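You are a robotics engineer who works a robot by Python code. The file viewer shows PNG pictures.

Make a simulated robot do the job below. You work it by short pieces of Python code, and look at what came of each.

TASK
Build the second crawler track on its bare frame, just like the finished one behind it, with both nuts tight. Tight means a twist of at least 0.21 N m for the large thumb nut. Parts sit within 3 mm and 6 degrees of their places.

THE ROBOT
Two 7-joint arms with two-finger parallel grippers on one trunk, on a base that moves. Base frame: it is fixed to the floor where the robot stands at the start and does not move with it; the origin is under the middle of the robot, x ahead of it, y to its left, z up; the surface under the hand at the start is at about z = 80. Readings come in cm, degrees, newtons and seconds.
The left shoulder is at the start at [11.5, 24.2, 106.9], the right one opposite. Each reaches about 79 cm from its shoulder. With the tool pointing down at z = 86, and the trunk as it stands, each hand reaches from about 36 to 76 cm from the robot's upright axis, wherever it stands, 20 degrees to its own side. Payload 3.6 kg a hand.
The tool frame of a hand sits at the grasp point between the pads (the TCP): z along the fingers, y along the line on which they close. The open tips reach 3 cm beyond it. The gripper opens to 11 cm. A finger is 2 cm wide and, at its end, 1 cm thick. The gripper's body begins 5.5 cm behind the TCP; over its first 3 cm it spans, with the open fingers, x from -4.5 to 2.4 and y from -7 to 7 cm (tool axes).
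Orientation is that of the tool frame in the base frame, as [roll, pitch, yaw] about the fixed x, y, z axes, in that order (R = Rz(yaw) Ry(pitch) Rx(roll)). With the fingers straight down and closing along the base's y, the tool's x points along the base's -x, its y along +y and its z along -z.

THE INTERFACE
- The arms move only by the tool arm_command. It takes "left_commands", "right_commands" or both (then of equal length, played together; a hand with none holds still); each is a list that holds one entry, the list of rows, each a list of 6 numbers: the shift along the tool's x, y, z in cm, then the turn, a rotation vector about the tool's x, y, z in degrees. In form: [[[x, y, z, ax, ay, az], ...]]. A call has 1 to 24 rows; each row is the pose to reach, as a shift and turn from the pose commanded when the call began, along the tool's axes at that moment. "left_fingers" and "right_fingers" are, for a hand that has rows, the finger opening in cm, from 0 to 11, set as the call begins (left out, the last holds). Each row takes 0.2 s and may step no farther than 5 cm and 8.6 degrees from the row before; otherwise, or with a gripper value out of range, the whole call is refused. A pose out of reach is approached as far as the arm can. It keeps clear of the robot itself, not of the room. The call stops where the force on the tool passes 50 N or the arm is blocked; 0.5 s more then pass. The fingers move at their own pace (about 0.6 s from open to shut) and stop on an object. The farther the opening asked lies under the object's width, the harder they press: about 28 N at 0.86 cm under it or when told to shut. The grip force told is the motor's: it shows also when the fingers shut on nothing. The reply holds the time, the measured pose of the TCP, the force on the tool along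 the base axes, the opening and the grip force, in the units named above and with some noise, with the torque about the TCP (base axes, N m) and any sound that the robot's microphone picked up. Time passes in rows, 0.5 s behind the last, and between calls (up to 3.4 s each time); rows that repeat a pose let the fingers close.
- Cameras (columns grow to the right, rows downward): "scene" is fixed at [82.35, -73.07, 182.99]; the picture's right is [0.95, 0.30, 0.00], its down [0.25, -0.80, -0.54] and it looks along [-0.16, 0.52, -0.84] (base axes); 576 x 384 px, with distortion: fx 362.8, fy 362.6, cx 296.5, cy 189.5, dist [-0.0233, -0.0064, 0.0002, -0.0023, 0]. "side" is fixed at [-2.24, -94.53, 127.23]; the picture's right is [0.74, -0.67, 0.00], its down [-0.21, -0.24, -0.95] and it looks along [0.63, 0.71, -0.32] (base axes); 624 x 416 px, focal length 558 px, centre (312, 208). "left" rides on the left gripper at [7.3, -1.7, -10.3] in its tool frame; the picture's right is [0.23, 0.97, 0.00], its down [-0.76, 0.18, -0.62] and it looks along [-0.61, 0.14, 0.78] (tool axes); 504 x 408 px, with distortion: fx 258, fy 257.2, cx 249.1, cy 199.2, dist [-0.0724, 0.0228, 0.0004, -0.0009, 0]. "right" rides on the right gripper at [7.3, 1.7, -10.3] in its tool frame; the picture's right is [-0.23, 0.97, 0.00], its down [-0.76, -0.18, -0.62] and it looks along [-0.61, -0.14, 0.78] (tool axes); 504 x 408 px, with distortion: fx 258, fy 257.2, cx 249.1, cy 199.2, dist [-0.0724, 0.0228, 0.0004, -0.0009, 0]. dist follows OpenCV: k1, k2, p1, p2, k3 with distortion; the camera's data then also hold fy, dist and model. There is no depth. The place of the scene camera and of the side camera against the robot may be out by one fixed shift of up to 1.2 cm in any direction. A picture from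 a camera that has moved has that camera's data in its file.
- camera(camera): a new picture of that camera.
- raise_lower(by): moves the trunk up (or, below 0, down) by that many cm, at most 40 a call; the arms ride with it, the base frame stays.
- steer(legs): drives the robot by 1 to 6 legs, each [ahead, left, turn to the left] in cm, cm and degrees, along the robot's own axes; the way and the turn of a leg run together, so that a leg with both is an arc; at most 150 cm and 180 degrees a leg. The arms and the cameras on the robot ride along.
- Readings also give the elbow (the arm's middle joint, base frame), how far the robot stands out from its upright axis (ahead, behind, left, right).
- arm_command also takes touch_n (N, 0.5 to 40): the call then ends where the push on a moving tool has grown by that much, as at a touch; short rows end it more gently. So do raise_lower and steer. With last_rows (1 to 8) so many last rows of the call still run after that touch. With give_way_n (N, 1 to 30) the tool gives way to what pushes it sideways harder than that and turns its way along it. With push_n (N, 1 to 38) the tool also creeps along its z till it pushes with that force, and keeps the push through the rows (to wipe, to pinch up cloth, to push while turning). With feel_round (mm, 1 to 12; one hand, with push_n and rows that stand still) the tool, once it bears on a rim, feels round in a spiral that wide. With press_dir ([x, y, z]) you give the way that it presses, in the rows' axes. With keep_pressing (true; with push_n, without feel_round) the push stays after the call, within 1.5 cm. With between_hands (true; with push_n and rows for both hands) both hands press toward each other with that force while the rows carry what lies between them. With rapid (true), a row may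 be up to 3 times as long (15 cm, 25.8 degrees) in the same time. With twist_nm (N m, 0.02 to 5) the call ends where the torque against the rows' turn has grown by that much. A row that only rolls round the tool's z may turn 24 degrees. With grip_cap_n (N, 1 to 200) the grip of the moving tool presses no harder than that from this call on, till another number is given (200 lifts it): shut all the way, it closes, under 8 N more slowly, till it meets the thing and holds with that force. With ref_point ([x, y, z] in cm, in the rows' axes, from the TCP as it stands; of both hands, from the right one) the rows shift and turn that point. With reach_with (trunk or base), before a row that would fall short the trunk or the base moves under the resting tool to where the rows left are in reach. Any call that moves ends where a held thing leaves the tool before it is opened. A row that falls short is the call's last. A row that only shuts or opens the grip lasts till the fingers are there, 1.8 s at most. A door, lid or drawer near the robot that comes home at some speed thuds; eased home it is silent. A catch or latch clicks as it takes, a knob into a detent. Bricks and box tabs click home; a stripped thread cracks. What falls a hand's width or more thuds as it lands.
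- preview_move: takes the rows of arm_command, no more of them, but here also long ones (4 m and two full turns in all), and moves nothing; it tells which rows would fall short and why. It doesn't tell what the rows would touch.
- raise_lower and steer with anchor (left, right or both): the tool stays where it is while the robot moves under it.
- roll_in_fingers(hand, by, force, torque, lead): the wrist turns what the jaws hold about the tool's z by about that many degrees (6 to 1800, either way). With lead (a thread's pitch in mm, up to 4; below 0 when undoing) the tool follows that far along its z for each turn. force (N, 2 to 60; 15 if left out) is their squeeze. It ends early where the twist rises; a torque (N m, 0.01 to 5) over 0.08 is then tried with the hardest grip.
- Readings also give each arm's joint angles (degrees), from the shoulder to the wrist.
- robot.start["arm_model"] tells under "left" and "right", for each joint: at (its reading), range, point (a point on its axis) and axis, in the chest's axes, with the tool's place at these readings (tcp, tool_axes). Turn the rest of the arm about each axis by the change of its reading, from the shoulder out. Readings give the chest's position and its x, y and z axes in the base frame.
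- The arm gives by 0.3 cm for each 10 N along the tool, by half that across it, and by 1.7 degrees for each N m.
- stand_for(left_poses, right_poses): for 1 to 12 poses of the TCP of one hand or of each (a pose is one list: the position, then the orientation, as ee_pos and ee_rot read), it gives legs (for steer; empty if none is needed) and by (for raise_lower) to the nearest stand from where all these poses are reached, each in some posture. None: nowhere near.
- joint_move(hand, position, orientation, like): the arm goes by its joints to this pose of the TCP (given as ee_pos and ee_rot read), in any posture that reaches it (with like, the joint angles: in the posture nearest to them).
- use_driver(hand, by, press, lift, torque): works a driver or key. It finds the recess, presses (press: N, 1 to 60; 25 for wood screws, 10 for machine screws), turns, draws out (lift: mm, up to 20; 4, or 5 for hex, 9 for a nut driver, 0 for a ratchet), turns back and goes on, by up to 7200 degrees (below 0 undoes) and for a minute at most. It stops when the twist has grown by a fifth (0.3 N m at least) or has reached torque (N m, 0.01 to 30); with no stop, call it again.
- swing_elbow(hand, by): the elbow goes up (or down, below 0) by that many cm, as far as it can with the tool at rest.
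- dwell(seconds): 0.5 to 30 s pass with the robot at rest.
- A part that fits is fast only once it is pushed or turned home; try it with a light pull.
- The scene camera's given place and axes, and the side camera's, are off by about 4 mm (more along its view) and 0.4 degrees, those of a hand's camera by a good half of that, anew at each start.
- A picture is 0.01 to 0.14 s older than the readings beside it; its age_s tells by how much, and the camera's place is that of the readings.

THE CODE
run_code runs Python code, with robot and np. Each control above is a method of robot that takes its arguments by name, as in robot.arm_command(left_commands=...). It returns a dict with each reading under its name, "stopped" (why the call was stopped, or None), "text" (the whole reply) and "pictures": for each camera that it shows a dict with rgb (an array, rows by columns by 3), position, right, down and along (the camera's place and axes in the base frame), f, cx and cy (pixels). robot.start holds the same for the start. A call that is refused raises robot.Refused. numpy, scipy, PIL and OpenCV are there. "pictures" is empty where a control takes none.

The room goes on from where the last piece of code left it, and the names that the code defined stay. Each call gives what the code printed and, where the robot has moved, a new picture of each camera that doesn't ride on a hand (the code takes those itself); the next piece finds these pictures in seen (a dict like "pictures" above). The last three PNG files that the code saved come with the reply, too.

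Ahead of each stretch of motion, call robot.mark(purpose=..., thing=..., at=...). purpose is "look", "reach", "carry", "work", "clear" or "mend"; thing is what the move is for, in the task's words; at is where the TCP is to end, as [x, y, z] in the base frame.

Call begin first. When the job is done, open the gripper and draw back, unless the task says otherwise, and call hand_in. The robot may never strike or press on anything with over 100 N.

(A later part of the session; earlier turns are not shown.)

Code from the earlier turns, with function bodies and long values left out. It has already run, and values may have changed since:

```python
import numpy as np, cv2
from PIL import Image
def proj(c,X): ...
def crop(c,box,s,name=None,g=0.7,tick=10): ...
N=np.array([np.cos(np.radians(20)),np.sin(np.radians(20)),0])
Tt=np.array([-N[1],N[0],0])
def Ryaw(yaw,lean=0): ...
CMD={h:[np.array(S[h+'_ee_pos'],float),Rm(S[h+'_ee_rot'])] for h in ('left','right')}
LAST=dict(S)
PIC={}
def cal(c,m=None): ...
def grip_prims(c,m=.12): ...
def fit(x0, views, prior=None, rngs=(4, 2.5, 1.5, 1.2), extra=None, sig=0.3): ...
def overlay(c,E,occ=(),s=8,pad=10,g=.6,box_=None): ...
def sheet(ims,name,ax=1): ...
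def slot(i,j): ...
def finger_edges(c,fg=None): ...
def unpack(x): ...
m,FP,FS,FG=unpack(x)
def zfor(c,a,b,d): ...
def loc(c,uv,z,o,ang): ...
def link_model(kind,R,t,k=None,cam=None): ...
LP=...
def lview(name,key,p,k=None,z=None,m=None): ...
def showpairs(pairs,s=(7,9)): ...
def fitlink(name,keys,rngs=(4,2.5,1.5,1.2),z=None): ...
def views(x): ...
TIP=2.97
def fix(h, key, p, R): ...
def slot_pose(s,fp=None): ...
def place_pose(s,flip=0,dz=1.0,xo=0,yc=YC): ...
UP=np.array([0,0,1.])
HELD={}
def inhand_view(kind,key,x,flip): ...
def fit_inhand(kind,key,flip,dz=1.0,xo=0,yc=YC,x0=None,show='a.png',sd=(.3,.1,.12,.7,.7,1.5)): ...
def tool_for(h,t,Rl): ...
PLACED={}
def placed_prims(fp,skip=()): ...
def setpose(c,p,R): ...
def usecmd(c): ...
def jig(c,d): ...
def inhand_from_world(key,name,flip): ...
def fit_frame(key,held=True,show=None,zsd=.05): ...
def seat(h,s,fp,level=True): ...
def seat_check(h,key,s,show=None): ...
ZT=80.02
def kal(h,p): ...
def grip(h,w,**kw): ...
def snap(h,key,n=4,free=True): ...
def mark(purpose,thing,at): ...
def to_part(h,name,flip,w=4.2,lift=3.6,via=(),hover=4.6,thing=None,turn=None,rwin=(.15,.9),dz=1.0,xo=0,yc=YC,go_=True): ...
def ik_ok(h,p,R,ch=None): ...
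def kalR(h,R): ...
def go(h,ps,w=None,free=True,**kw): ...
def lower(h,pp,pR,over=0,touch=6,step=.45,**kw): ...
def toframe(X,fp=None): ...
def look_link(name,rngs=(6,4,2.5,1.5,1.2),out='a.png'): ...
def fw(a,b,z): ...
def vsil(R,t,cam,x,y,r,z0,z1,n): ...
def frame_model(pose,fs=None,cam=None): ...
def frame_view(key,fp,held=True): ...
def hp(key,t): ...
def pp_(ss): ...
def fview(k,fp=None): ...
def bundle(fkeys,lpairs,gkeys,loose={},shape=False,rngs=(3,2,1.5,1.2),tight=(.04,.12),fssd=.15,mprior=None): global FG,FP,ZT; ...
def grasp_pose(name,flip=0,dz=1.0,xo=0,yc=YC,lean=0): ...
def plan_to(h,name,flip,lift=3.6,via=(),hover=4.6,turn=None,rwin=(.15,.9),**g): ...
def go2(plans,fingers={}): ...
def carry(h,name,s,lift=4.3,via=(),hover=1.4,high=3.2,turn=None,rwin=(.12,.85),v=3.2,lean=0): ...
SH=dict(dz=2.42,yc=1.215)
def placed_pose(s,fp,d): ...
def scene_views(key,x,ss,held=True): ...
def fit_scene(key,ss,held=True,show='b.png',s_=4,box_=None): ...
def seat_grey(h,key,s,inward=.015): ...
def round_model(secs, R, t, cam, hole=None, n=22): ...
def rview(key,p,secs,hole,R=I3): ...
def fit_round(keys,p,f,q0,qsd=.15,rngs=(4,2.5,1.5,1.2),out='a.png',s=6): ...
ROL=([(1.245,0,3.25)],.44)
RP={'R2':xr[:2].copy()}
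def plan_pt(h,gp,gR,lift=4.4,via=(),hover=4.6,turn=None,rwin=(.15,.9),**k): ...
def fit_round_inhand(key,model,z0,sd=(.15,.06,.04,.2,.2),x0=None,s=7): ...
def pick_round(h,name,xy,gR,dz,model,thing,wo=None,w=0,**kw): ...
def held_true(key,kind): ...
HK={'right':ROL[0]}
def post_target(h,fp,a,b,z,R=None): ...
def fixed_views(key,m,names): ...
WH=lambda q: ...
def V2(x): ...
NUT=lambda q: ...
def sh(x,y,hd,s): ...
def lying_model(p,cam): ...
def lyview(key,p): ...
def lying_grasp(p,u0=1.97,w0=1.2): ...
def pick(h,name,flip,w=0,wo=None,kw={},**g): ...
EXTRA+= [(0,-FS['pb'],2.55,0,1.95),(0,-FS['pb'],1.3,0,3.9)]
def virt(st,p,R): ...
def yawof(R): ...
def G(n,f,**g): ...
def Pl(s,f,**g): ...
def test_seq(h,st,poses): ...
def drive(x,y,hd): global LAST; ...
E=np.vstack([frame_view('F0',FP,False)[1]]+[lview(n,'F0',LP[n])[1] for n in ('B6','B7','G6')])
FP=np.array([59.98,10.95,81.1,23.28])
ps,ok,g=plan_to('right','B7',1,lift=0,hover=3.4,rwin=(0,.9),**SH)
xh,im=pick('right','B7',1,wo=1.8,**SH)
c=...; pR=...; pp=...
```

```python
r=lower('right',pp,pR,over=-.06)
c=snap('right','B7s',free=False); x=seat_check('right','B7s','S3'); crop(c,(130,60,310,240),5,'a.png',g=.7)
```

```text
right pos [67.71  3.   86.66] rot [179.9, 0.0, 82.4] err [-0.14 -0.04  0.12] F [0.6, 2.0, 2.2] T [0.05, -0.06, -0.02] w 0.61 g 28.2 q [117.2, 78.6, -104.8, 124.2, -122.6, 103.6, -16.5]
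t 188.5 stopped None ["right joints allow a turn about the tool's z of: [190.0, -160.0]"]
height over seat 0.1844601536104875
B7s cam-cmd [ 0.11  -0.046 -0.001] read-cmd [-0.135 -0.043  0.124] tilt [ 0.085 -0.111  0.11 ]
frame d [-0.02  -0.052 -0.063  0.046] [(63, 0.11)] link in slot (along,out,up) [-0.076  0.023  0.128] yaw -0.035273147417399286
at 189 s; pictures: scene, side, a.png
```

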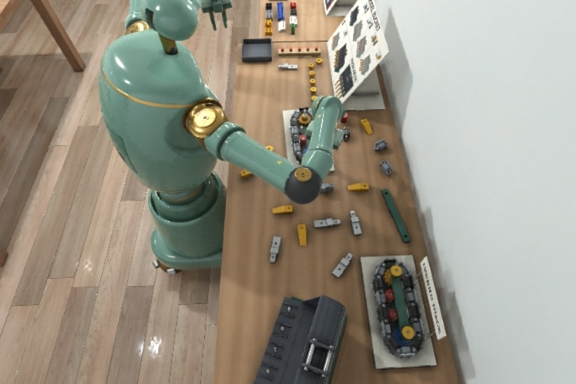

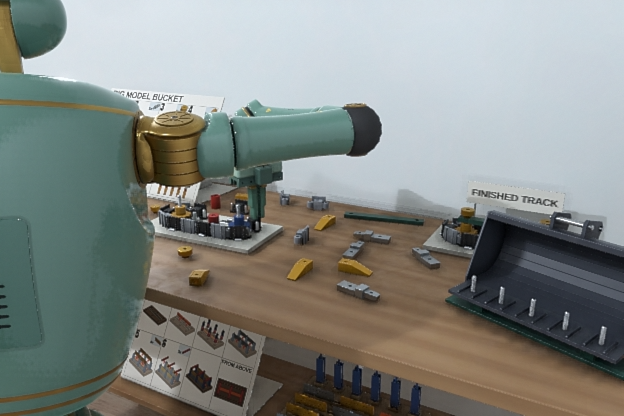

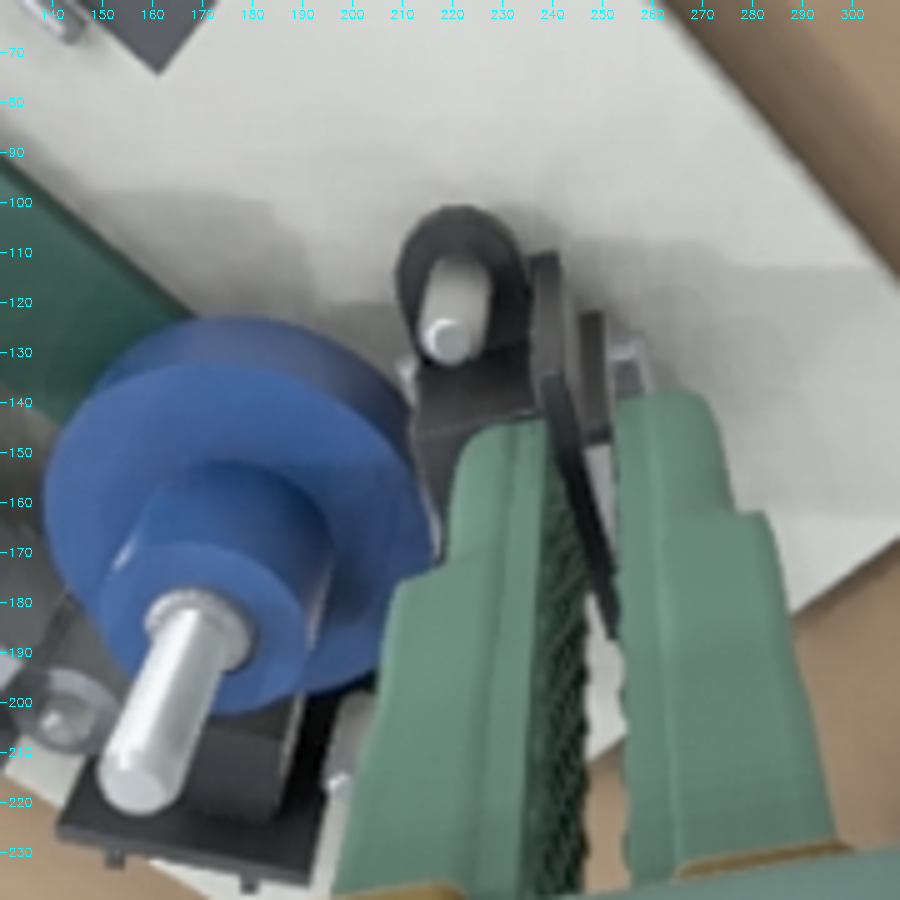

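```python
PLACED['S3']='B7'
mark('clear','black track link',CMD['right'][0]+2.6*UP)
grip('right',1.6)
ps,ok,g=plan_to('right','B6',1,lift=3.2,rwin=(.2,.92),dz=.9)
if ok:
    mark('reach','black track link',g); go('right',ps); snap('right','B6a'); look_link('B6')
```

```text
right pos [67.72  3.12 86.56] rot [179.9, -0.1, 82.4] err [-0.13  0.08  0.02] F [0.3, -0.1, 0.1] T [-0.03, 0.03, -0.01] w 1.62 g 0.0 q [117.1, 78.7, -104.7, 124.4, -122.6, 103.5, -16.3]
t 189.1 stopped None ["right joints allow a turn about the tool's z of: [190.0, -160.0]"]
right 8 every row is in reach
right pos [72.84 17.45 88.42] rot [-179.9, 0.2, 112.3] err [-0.15 -0.05 -0.05] F [-0.7, 0.0, 0.6] T [-0.03, 0.01, -0.01] w 1.62 g 0.1 q [114.9, 51.0, -103.4, 90.1, -115.5, 101.6, -52.8]
t 191.1 stopped None ["right joints allow a turn about the tool's z of: [250.0, -120.0]"]
B6a cam-cmd [ 0.08  -0.049 -0.138] read-cmd [-0.138 -0.032 -0.014] tilt [-0.15   0.051 -0.111]
B6 [ 72.619  17.362 -67.351] [0.004 0.005 0.136] [(94, 0.17)]
at 191 s; pictures: scene, side, a.png
```

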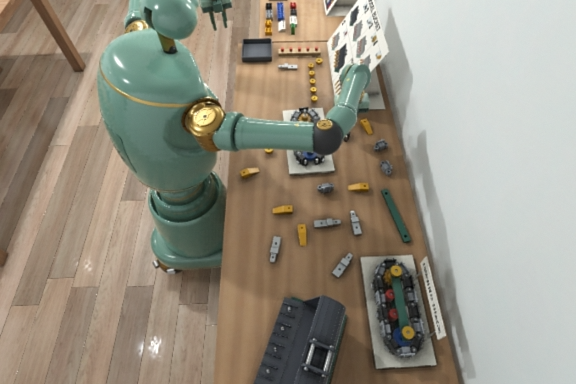

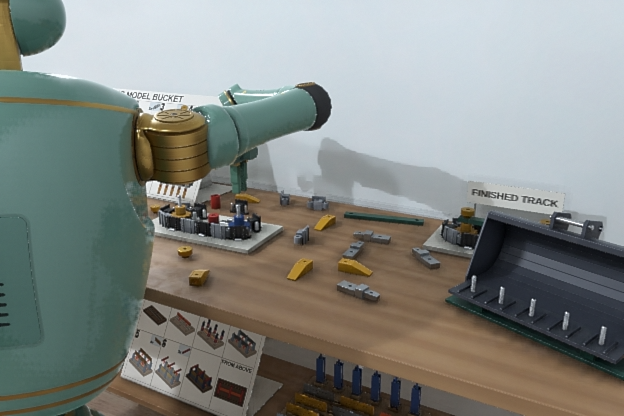

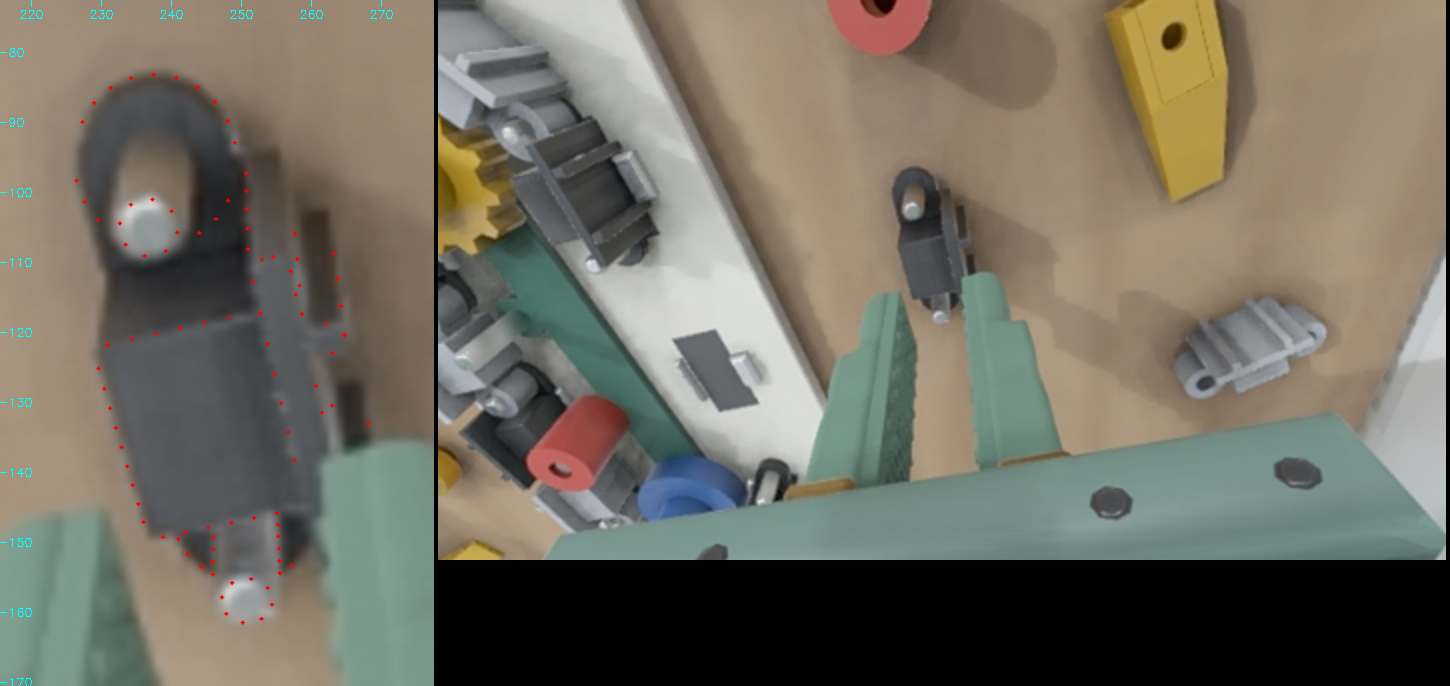

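```python
xh,im=pick('right','B6',1,wo=3.8,dz=.9)
Image.fromarray(im).save('a.png')
if abs(LAST['right_gripper_width']-2.29)<.08:
    c=carry('right','B6','S2',lift=3.8)
    if c and not LAST['stopped']:
        fp=fit_frame('B6h',show='b.png'); pp,pR=seat('right','S2',fp)
        x=fit_scene('B6h',['S1'],show=None); seat('right','S2',x[:4])
```

```text
right pos [72.89 17.62 83.86] rot [-179.8, 0.2, 113.0] err [-0.06  0.09 -0.  ] F [-0.5, -0.8, 0.3] T [-0.03, 0.01, 0.03] w 2.29 g 27.7 q [109.2, 50.5, -103.3, 89.3, -116.3, 95.8, -50.6]
t 193.4 stopped None ["right joints allow a turn about the tool's z of: [240.0, -120.0]"]
B6g cam-cmd [ 0.113 -0.004  0.031] read-cmd [-0.084  0.088 -0.011] tilt [-0.214  0.011  0.374]
[-0.019 -0.37   3.87   0.     0.     0.   ]
in hand [-0.057 -0.407  3.867 -0.097  0.065 -0.012] [0.011 0.006 0.019 0.122 0.119 0.118] [(91, 0.27)]
7 every row is in reach
right pos [64.78 11.08 86.42] rot [179.7, 0.0, 113.4] err [-0.02  0.17  0.05] F [0.1, 0.4, -0.7] T [0.04, 0.0, -0.01] w 2.29 g 28.2 q [112.8, 62.1, -102.4, 117.7, -120.8, 100.3, -36.0]
t 195.1 stopped None ["right joints allow a turn about the tool's z of: [240.0, -140.0]"]
B6h cam-cmd [ 0.148  0.01  -0.121] read-cmd [-0.04   0.141  0.065] tilt [ 0.059 -0.153  0.043]
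frame [59.963 10.894 81.119 23.331] d [-0.017 -0.056  0.019  0.051] [0.005 0.007 0.018 0.103] [(38, 0.17)]
correction [-0.044 -0.086 -1.368] turn 0.018513070703477297
frame d [-0.019 -0.057  0.    -0.001] [0.005 0.007 0.018 0.096] [(38, 0.15), (52, 0.27)]
  S1 [-0.101  0.021 -2.987] [0.011 0.011 0.25 ]
correction [-0.047 -0.091 -1.387] turn -0.03354552049626136
at 195 s; pictures: scene, side, a.png, b.png
```

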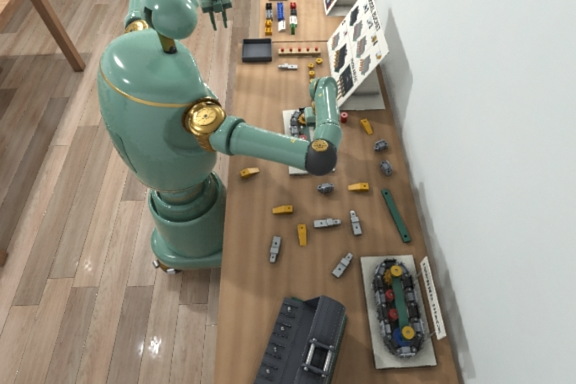

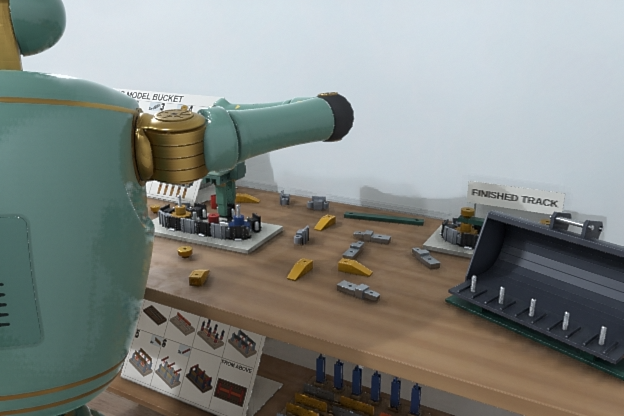

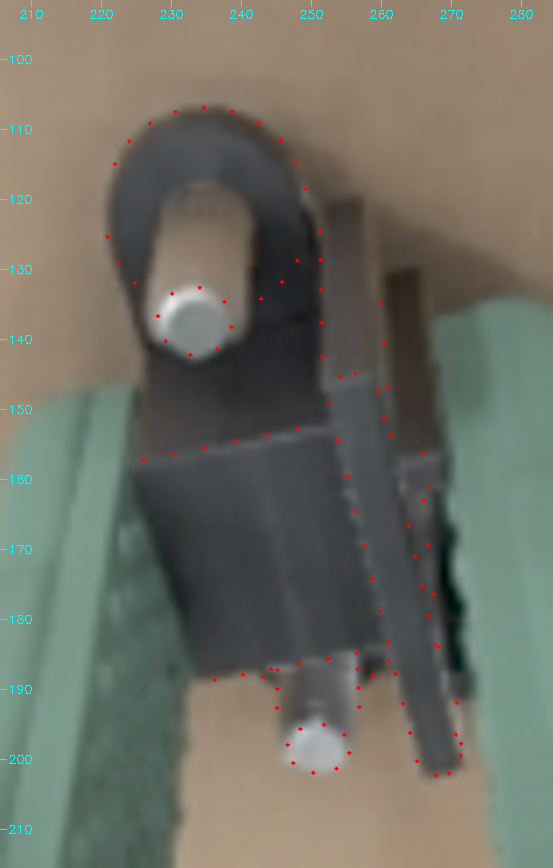

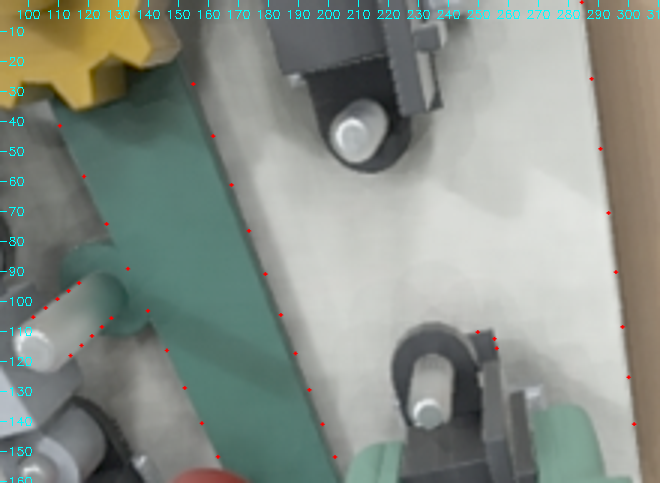

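```python
print(np.round(pp,2), np.round(CMD['right'][0],2))
mark('carry','black track link',pp)
r=lower('right',pp,pR,over=-.06)
snap('right','B6s',free=False)
print(seat_check('right','B6s','S2'))
import inspect
```

```text
[64.78 10.85 84.99] [64.82 10.94 86.36]
right pos [64.78 10.9  85.17] rot [179.6, -0.2, 113.4] err [0.   0.05 0.12] F [-1.3, 2.0, 0.7] T [0.11, 0.05, -0.02] w 2.29 g 28.2 q [111.1, 62.3, -102.7, 117.8, -121.6, 98.5, -35.2]
t 196.2 stopped None ["right joints allow a turn about the tool's z of: [230.0, -140.0]"]
height over seat 0.18293932999425522
B6s cam-cmd [ 0.219 -0.089  0.106] read-cmd [0.005 0.047 0.123] tilt [ 0.078 -0.221  0.061]
frame d [-0.051 -0.007 -0.055 -0.064] [(35, 0.13)] link in slot (along,out,up) [0.051 0.016 0.134] yaw 0.11468064136636258
[59.929 10.943 81.045 23.216]
at 196 s; pictures: scene, side
```

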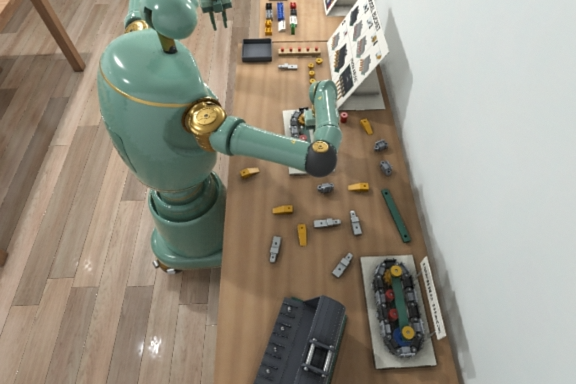

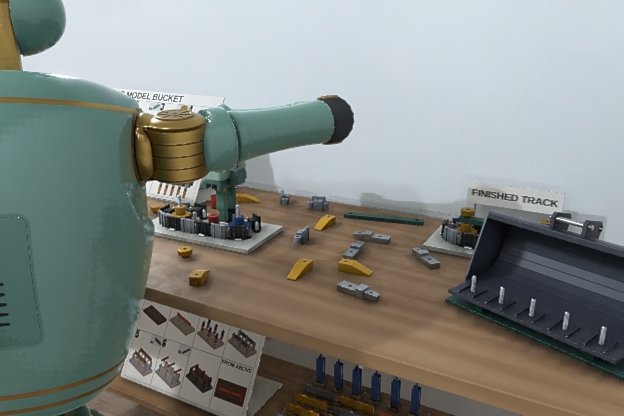

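```python
PLACED['S2']='B6'
mark('clear','black track link',CMD['right'][0]+UP*4.4)
grip('right',3.4)
print(LP['G5'],LP['G6'],LP['G7'],RP, FP)
ps,ok,gp=plan_to('right','G5',1,lift=4.6,hover=3.4,**SH)
print(ok,gp,len(ps))
for p,R in ps: print(np.round(p,1), round(np.degrees(np.arctan2(-R[1,0],-R[0,0])),0))
import dis
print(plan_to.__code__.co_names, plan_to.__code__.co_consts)
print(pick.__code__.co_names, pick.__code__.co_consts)
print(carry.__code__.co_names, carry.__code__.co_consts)
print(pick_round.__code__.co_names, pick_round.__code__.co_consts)
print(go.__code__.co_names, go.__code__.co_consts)
```

```text
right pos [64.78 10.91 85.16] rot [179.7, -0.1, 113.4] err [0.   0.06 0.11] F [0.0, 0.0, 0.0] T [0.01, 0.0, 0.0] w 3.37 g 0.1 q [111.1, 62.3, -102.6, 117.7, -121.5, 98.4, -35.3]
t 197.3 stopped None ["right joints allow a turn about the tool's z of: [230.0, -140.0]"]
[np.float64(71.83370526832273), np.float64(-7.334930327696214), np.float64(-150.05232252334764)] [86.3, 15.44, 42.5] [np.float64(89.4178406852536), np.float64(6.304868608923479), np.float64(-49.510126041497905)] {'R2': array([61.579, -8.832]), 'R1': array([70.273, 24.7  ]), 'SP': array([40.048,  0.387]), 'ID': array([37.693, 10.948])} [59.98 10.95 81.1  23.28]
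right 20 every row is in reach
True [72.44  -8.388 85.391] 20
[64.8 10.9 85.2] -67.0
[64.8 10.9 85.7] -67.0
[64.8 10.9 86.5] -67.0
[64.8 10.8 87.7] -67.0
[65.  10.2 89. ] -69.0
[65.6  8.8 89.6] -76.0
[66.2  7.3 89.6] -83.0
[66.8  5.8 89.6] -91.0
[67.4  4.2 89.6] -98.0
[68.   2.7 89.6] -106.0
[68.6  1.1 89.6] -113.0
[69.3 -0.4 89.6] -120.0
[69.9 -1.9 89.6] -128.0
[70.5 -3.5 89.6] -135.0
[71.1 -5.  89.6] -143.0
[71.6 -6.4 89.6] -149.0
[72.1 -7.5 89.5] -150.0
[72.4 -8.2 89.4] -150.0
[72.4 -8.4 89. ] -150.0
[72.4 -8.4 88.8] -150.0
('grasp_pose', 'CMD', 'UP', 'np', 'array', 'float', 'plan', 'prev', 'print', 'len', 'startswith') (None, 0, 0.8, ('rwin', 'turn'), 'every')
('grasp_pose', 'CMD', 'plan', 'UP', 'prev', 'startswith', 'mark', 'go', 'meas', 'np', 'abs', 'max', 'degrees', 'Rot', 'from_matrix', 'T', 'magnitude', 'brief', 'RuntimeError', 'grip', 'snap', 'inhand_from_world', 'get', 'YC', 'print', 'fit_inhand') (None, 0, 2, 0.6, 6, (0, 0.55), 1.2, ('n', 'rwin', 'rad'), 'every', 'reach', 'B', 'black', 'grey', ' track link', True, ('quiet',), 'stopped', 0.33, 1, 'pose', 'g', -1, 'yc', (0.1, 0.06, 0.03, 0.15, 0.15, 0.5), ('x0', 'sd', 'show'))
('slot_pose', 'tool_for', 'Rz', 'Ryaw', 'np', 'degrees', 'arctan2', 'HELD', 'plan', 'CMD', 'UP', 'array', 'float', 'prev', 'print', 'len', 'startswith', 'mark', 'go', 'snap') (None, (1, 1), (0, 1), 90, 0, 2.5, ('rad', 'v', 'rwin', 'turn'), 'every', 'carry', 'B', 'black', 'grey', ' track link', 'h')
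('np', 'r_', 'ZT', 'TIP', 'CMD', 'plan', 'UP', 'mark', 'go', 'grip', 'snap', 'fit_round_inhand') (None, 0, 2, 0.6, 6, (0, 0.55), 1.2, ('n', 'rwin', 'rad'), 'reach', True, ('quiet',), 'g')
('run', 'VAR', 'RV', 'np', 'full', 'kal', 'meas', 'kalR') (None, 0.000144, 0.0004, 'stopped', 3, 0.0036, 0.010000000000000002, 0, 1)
at 197 s; pictures: scene, side
```

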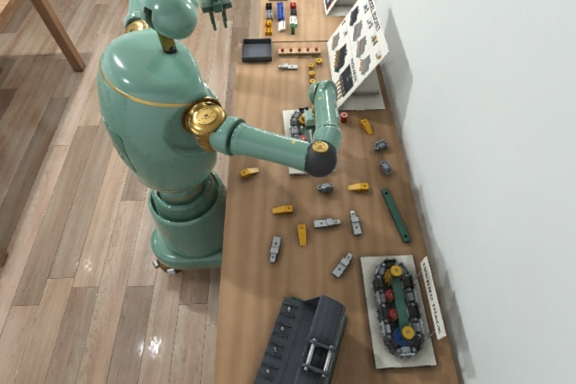

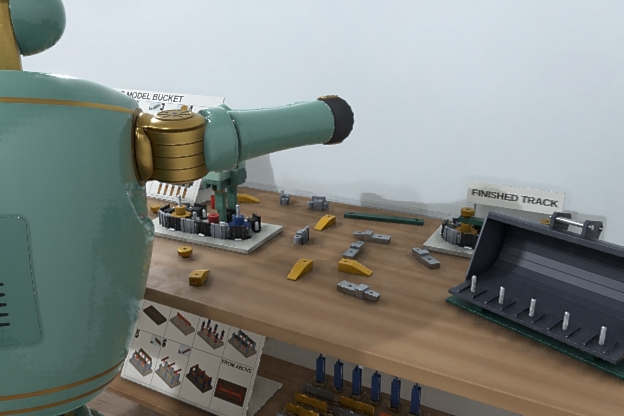

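```python
ps,ok,gp=plan_to('right','G5',1,lift=4.8,via=[(68.4,4.4,90.0)],hover=3.4,**SH)
assert ok
mark('reach','grey track link',gp)
r=go('right',ps)
snap('right','G5a')
print(look_link('G5'))
```

```text
right 20 every row is in reach
right pos [72.29 -8.32 88.82] rot [-179.8, 0.0, 30.1] err [-0.15  0.07  0.03] F [0.2, 0.0, 0.2] T [0.01, 0.01, -0.03] w 3.37 g 0.1 q [116.7, 100.5, -96.9, 124.2, -127.7, 115.6, 8.4]
t 201.6 stopped None ["right joints allow a turn about the tool's z of: [180.0, -180.0]"]
G5a cam-cmd [ 0.172 -0.176  0.078] read-cmd [-0.154  0.088  0.009] tilt [0.29  0.074 0.038]
G5 [  71.859   -7.41  -150.614] [0.004 0.003 0.118] [(128, 0.19)]
None
at 202 s; pictures: scene, side, a.png
```

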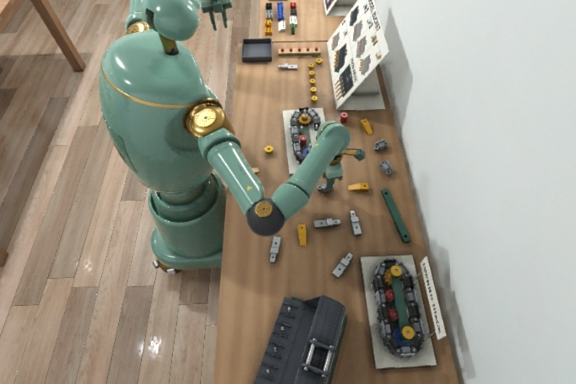

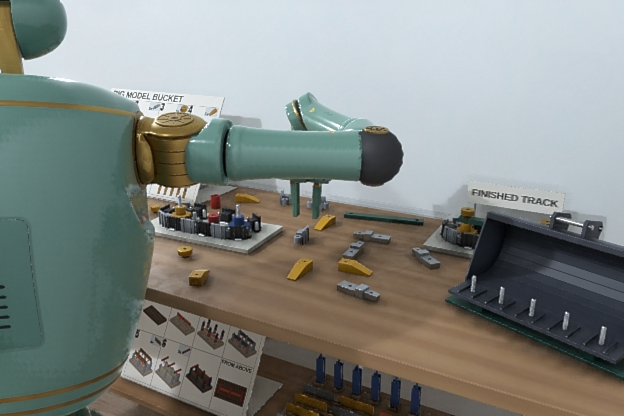

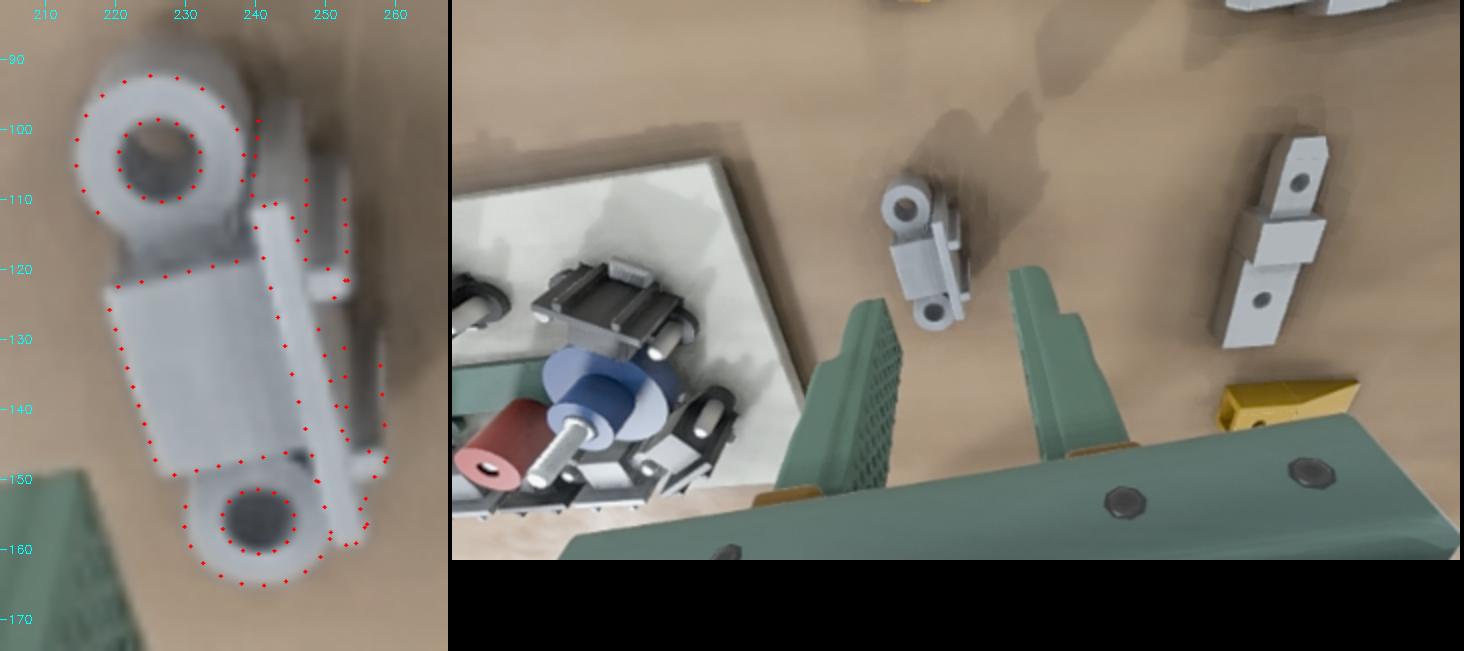

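```python
pick('right','G5',1,wo=1.8,**SH)
for s in ('T23','T12','T34'): print(s, slot_pose(s,FP) if slot_pose.__code__.co_argcount>1 else slot_pose(s))
print(HELD)
```

```text
right pos [72.34 -8.54 85.36] rot [-179.8, 0.1, 29.5] err [-0.1  -0.07 -0.02] F [-0.5, 1.1, 0.9] T [0.04, 0.0, -0.03] w 0.62 g 27.9 q [118.1, 100.8, -105.1, 123.9, -127.8, 107.8, 12.5]
t 203.7 stopped None ["right joints allow a turn about the tool's z of: [160.0, -180.0]"]
G5g cam-cmd [ 0.083 -0.132 -0.026] read-cmd [-0.117 -0.039 -0.016] tilt [0.295 0.135 0.057]
[ 0.017 -1.215  5.376  0.     0.     0.   ]
in hand [-0.05  -1.242  5.349 -0.15   0.018  0.466] [0.013 0.011 0.026 0.141 0.146 0.221] [(60, 0.16)]
T23 (array([66.026,  7.019, 81.1  ]), np.float64(-66.72))
T12 (array([62.864, 14.368, 81.1  ]), np.float64(-66.72))
T34 (array([64.511,  0.419, 81.1  ]), np.float64(203.28))
{'left': (array([ 0.08 , -0.006,  4.412]), array([[ 1.   ,  0.   , -0.002],
       [-0.   , -1.   , -0.002],
       [-0.002,  0.002, -1.   ]]), array([ 0.08 , -0.006,  4.412, -0.087,  0.12 ])), 'right': (array([-0.05 , -1.242,  5.349]), array([[-1.   , -0.008, -0.   ],
       [-0.008,  1.   , -0.003],
       [ 0.   , -0.003, -1.   ]]), array([-0.05 , -1.242,  5.349, -0.15 ,  0.018,  0.466]))}
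at 204 s; pictures: scene, side
```

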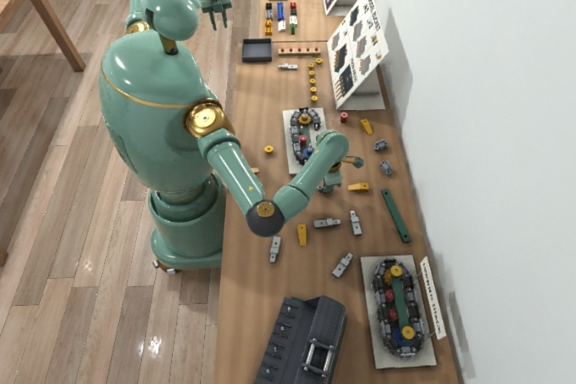

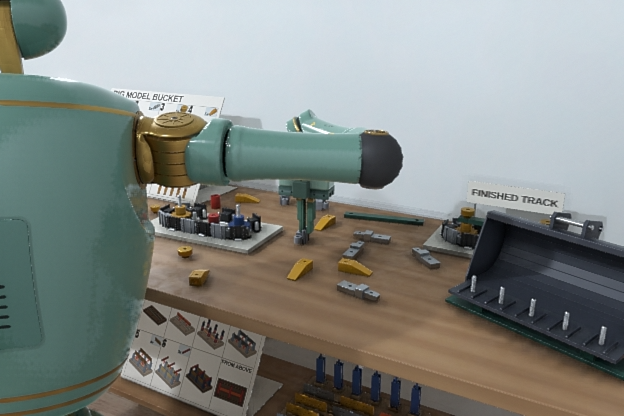

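```python
r=carry('right','G5','T23',lift=5.4,via=[(69.6,3.0,91.25)],hover=3.4,high=4.8)
pp,pR=seat_grey('right','G5h','T23')
print(pp, CMD['right'][0])
```

```text
20 every row is in reach
right pos [67.04  7.55 89.89] rot [180.0, -0.1, 113.9] err [-0.1  -0.01  0.04] F [0.2, 0.6, -0.5] T [0.03, 0.01, 0.02] w 0.62 g 27.9 q [117.9, 69.7, -100.1, 119.2, -120.3, 108.2, -46.3]
t 208.0 stopped None ["right joints allow a turn about the tool's z of: [250.0, -130.0]"]
G5h cam-cmd [ 0.088  0.019 -0.077] read-cmd [-0.1   -0.016  0.047] tilt [0.078 0.031 0.087]
frame d [-0.025 -0.044 -0.006  0.061] [0.006 0.006 0.015 0.059] [(63, 0.16), (98, 0.27), (0, None)]
  S2 [0.067 0.002 0.275] [0.01  0.006 0.159]
  S3 [0. 0. 0.] [0.06 0.05 1.  ]
pin gap 3.9331478927383774 mid off [ 0.033 -0.009  0.08 ] yaw off -0.16752598999067914
correction [-0.013 -0.065 -3.32 ] turn -0.07529353003883443
[67.126  7.5   86.523] [67.14   7.566 89.843]
at 208 s; pictures: scene, side, b.png
```

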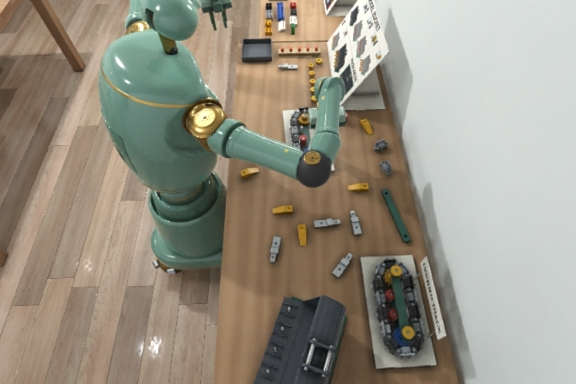

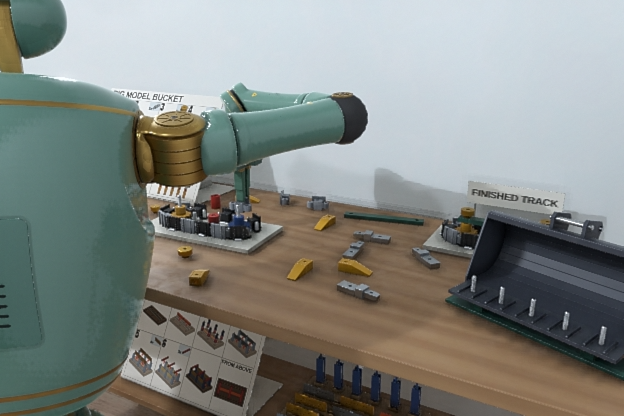

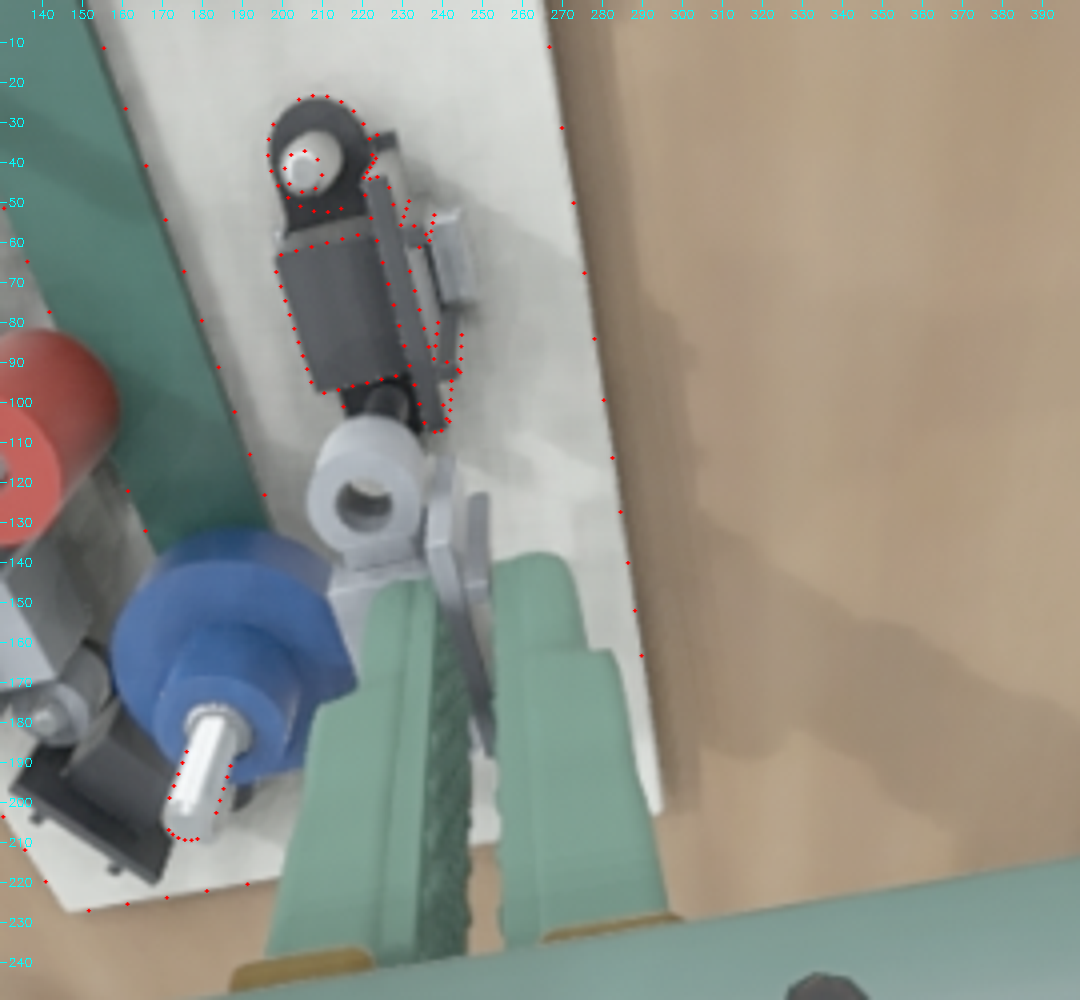

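```python
mark('carry','grey track link',pp)
r=lower('right',pp,pR,over=0,touch=7,step=.4)
snap('right','G5s',free=False)
print(seat_check('right','G5s','T23'))
```

```text
right pos [67.08  7.6  86.63] rot [179.9, -0.1, 113.9] err [-0.05  0.1   0.11] F [0.7, 0.0, 0.2] T [0.03, 0.02, -0.01] w 0.62 g 27.4 q [113.2, 70.0, -101.0, 119.5, -121.8, 102.9, -43.7]
t 210.4 stopped None ["right joints allow a turn about the tool's z of: [220.0, -130.0]"]
height over seat 0.10715840651070607
G5s cam-cmd [0.156 0.082 0.023] read-cmd [-0.046  0.1    0.107] tilt [0.077 0.06  0.083]
frame d [-0.031  0.004 -0.046 -0.047] [(49, 0.13)] link in slot (along,out,up) [ 0.063 -0.008  0.119] yaw 0.0076892557469534495
[59.949 10.954 81.054 23.233]
at 210 s; pictures: scene, side
```

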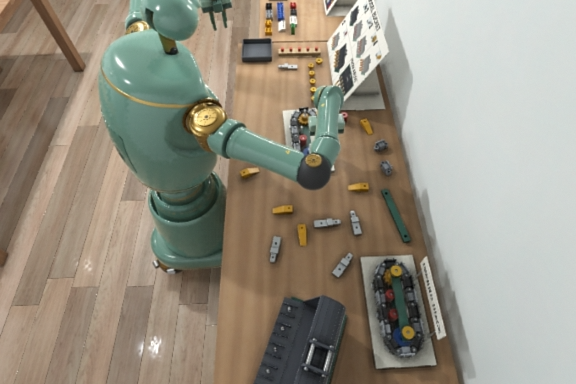

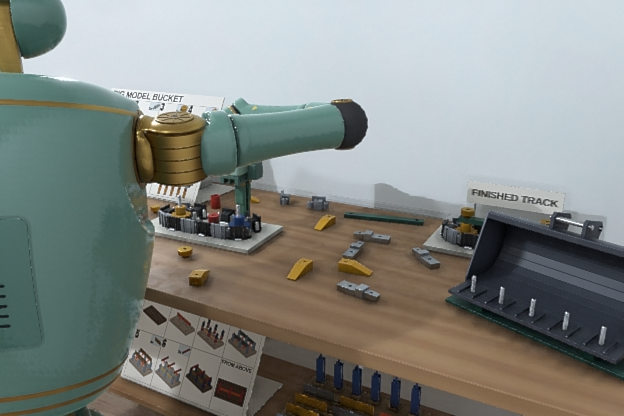

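```python
PLACED['T23']='G5'
mark('clear','grey track link',CMD['right'][0]+UP*3.6)
grip('right',1.6)
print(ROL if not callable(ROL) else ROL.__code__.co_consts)
print(EXTRA, HK, FS)
gp=np.r_[RP['R1'],ZT+TIP+1.6]; gR=Ryaw(32)
ps,ok=plan_pt('right',gp,gR,lift=3.6,hover=4.6)
print(ok)
for p,R in ps: print(np.round(p,1), round(np.degrees(np.arctan2(R[1,0],R[0,0])),0))
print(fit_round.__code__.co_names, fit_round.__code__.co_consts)
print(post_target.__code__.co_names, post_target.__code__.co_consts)
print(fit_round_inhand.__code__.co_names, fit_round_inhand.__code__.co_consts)
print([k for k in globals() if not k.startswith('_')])
```

```text
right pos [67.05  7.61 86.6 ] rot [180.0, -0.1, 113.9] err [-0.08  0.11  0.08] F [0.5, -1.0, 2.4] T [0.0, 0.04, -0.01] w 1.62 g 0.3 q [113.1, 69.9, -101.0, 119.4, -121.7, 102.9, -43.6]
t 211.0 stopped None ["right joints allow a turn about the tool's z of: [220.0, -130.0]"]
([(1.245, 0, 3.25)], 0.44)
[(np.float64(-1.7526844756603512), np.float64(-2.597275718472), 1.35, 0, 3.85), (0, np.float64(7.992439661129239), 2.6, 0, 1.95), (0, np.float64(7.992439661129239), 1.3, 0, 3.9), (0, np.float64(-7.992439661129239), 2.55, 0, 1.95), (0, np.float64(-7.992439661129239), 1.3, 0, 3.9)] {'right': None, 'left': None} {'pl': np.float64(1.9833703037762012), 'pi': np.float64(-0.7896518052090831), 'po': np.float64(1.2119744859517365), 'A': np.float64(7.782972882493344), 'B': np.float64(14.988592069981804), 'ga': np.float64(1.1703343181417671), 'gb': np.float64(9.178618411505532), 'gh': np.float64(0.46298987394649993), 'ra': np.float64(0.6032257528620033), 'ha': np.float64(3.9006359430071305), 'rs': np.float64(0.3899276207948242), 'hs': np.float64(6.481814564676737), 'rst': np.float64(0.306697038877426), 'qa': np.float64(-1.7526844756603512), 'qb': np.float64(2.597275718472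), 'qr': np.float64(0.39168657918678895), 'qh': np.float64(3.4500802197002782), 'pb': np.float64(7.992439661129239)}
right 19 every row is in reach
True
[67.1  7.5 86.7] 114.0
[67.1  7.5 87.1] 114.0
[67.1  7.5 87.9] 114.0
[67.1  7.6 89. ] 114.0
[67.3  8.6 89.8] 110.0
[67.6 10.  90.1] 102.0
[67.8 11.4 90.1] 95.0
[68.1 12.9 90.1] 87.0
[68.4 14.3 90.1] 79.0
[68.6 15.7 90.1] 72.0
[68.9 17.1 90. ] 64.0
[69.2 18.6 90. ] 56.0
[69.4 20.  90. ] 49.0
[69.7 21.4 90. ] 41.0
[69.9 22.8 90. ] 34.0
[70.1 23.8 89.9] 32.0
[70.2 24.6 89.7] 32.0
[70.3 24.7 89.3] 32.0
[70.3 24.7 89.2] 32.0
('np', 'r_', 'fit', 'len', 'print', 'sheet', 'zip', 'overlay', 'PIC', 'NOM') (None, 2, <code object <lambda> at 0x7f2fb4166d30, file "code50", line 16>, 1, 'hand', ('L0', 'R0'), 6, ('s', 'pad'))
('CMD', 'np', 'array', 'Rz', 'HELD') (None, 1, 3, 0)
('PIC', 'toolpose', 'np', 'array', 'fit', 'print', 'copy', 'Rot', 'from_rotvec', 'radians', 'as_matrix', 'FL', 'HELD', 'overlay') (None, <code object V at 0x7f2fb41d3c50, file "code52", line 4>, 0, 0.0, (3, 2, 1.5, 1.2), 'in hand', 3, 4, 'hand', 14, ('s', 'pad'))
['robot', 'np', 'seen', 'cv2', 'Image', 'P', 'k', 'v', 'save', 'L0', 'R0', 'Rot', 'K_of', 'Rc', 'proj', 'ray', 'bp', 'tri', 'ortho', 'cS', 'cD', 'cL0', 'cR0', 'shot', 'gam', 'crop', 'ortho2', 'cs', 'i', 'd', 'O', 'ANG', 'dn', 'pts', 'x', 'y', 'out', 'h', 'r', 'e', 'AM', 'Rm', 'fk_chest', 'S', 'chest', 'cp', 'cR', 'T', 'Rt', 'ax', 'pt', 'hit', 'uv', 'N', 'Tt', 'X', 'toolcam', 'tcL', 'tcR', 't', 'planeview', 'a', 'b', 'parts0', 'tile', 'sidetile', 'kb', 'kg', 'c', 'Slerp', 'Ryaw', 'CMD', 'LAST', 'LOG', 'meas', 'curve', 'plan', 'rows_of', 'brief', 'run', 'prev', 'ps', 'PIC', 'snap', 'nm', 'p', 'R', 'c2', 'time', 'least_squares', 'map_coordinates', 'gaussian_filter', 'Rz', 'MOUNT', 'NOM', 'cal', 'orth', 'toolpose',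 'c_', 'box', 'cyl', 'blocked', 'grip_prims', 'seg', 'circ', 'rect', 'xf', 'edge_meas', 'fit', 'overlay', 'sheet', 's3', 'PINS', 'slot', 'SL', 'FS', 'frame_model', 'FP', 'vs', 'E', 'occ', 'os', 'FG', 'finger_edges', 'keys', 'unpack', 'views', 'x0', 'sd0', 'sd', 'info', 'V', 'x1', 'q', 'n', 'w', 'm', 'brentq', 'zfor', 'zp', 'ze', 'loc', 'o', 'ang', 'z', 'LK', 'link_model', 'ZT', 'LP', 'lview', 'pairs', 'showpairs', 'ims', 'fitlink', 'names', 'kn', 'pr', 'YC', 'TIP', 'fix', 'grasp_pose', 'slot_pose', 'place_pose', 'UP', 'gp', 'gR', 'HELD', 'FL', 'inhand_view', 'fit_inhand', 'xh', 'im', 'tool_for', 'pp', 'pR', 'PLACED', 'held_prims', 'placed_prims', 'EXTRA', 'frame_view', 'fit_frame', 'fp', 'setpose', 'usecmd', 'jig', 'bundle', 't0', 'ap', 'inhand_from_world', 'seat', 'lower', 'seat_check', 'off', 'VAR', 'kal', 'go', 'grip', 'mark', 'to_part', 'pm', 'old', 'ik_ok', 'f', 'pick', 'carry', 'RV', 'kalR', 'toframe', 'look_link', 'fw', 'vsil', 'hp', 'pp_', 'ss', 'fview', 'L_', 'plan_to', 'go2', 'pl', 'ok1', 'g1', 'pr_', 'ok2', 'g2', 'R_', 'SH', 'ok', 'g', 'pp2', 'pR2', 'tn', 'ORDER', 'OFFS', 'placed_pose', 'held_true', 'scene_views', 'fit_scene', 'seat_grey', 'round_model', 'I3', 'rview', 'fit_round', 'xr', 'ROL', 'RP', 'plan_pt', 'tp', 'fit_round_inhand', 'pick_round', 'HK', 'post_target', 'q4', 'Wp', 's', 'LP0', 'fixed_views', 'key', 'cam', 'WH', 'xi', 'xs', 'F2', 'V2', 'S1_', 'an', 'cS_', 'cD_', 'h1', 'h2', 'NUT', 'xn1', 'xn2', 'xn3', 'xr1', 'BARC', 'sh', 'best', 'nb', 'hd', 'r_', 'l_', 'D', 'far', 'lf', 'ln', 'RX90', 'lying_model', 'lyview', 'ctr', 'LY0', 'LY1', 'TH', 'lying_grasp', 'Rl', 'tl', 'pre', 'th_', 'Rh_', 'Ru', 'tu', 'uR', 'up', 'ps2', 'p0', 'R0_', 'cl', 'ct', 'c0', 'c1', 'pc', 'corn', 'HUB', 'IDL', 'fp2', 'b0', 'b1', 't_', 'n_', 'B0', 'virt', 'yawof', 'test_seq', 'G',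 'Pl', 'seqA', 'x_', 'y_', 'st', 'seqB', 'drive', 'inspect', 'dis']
at 211 s; pictures: scene, side
```

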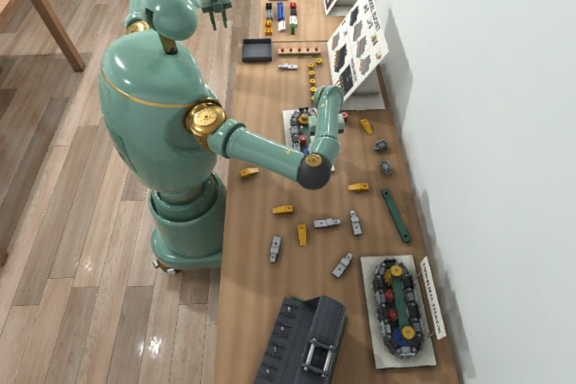

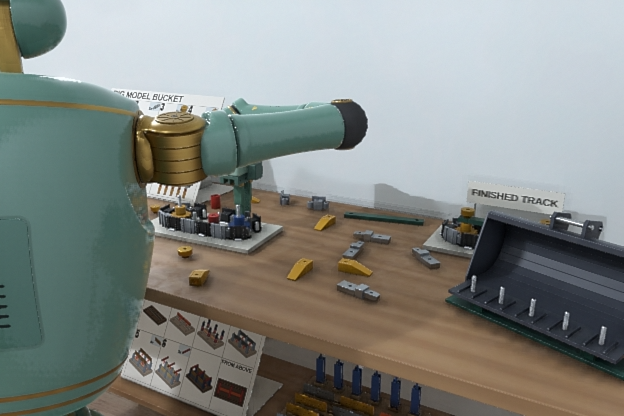

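```python
mark('reach','red roller',gp)
r=go('right',ps)
snap('right','R1a')
xr=fit_round(['R1a'],RP['R1'],lambda q:ROL,[])
print(xr)
```

```text
right pos [70.23 24.71 89.28] rot [179.8, 0.0, 32.0] err [-0.04  0.01  0.11] F [-0.4, 0.7, -0.5] T [0.01, 0.0, -0.04] w 1.62 g 0.1 q [107.6, 38.2, -91.0, 78.7, -124.4, 110.6, 25.6]
t 215.3 stopped None ["right joints allow a turn about the tool's z of: [160.0, -200.0]"]
R1a cam-cmd [ 0.091 -0.034 -0.064] read-cmd [-0.052  0.015  0.101] tilt [-0.063 -0.133  0.007]
[70.282 24.643] [0.005 0.005] [(55, 0.11)]
[70.282 24.643]
at 215 s; pictures: scene, side, a.png
```

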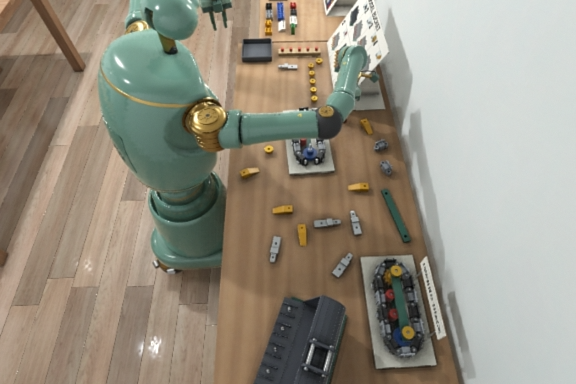

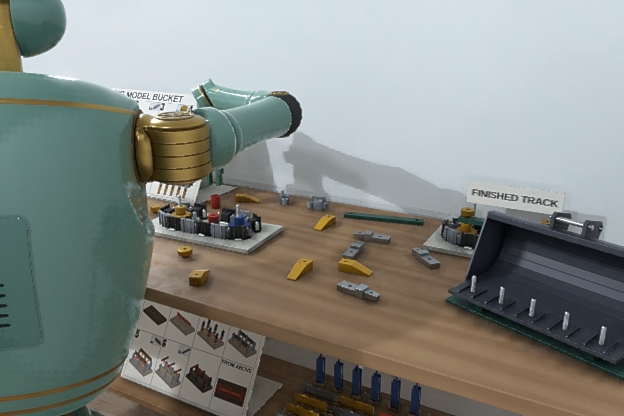

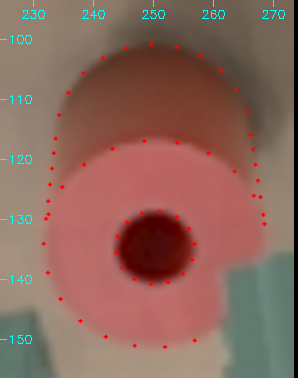

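```python
c=PIC['R1a']
im=cv2.resize(c['rgb'].astype(np.uint8),None,fx=2,fy=2,interpolation=cv2.INTER_CUBIC)
for s in np.linspace(0,1,21):
    X=np.r_[(72.5+14.9*s)*N[:2]+4.7*Tt[:2],80+26.4*s]
    u=np.array(proj(c,X)).ravel()
    if np.all(np.abs(u)<3000): cv2.circle(im,(int(u[0]*2),int(u[1]*2)),2,(255,0,0),-1)
Image.fromarray(im).save('a.png')
```

```text
at 215 s; pictures: a.png
```

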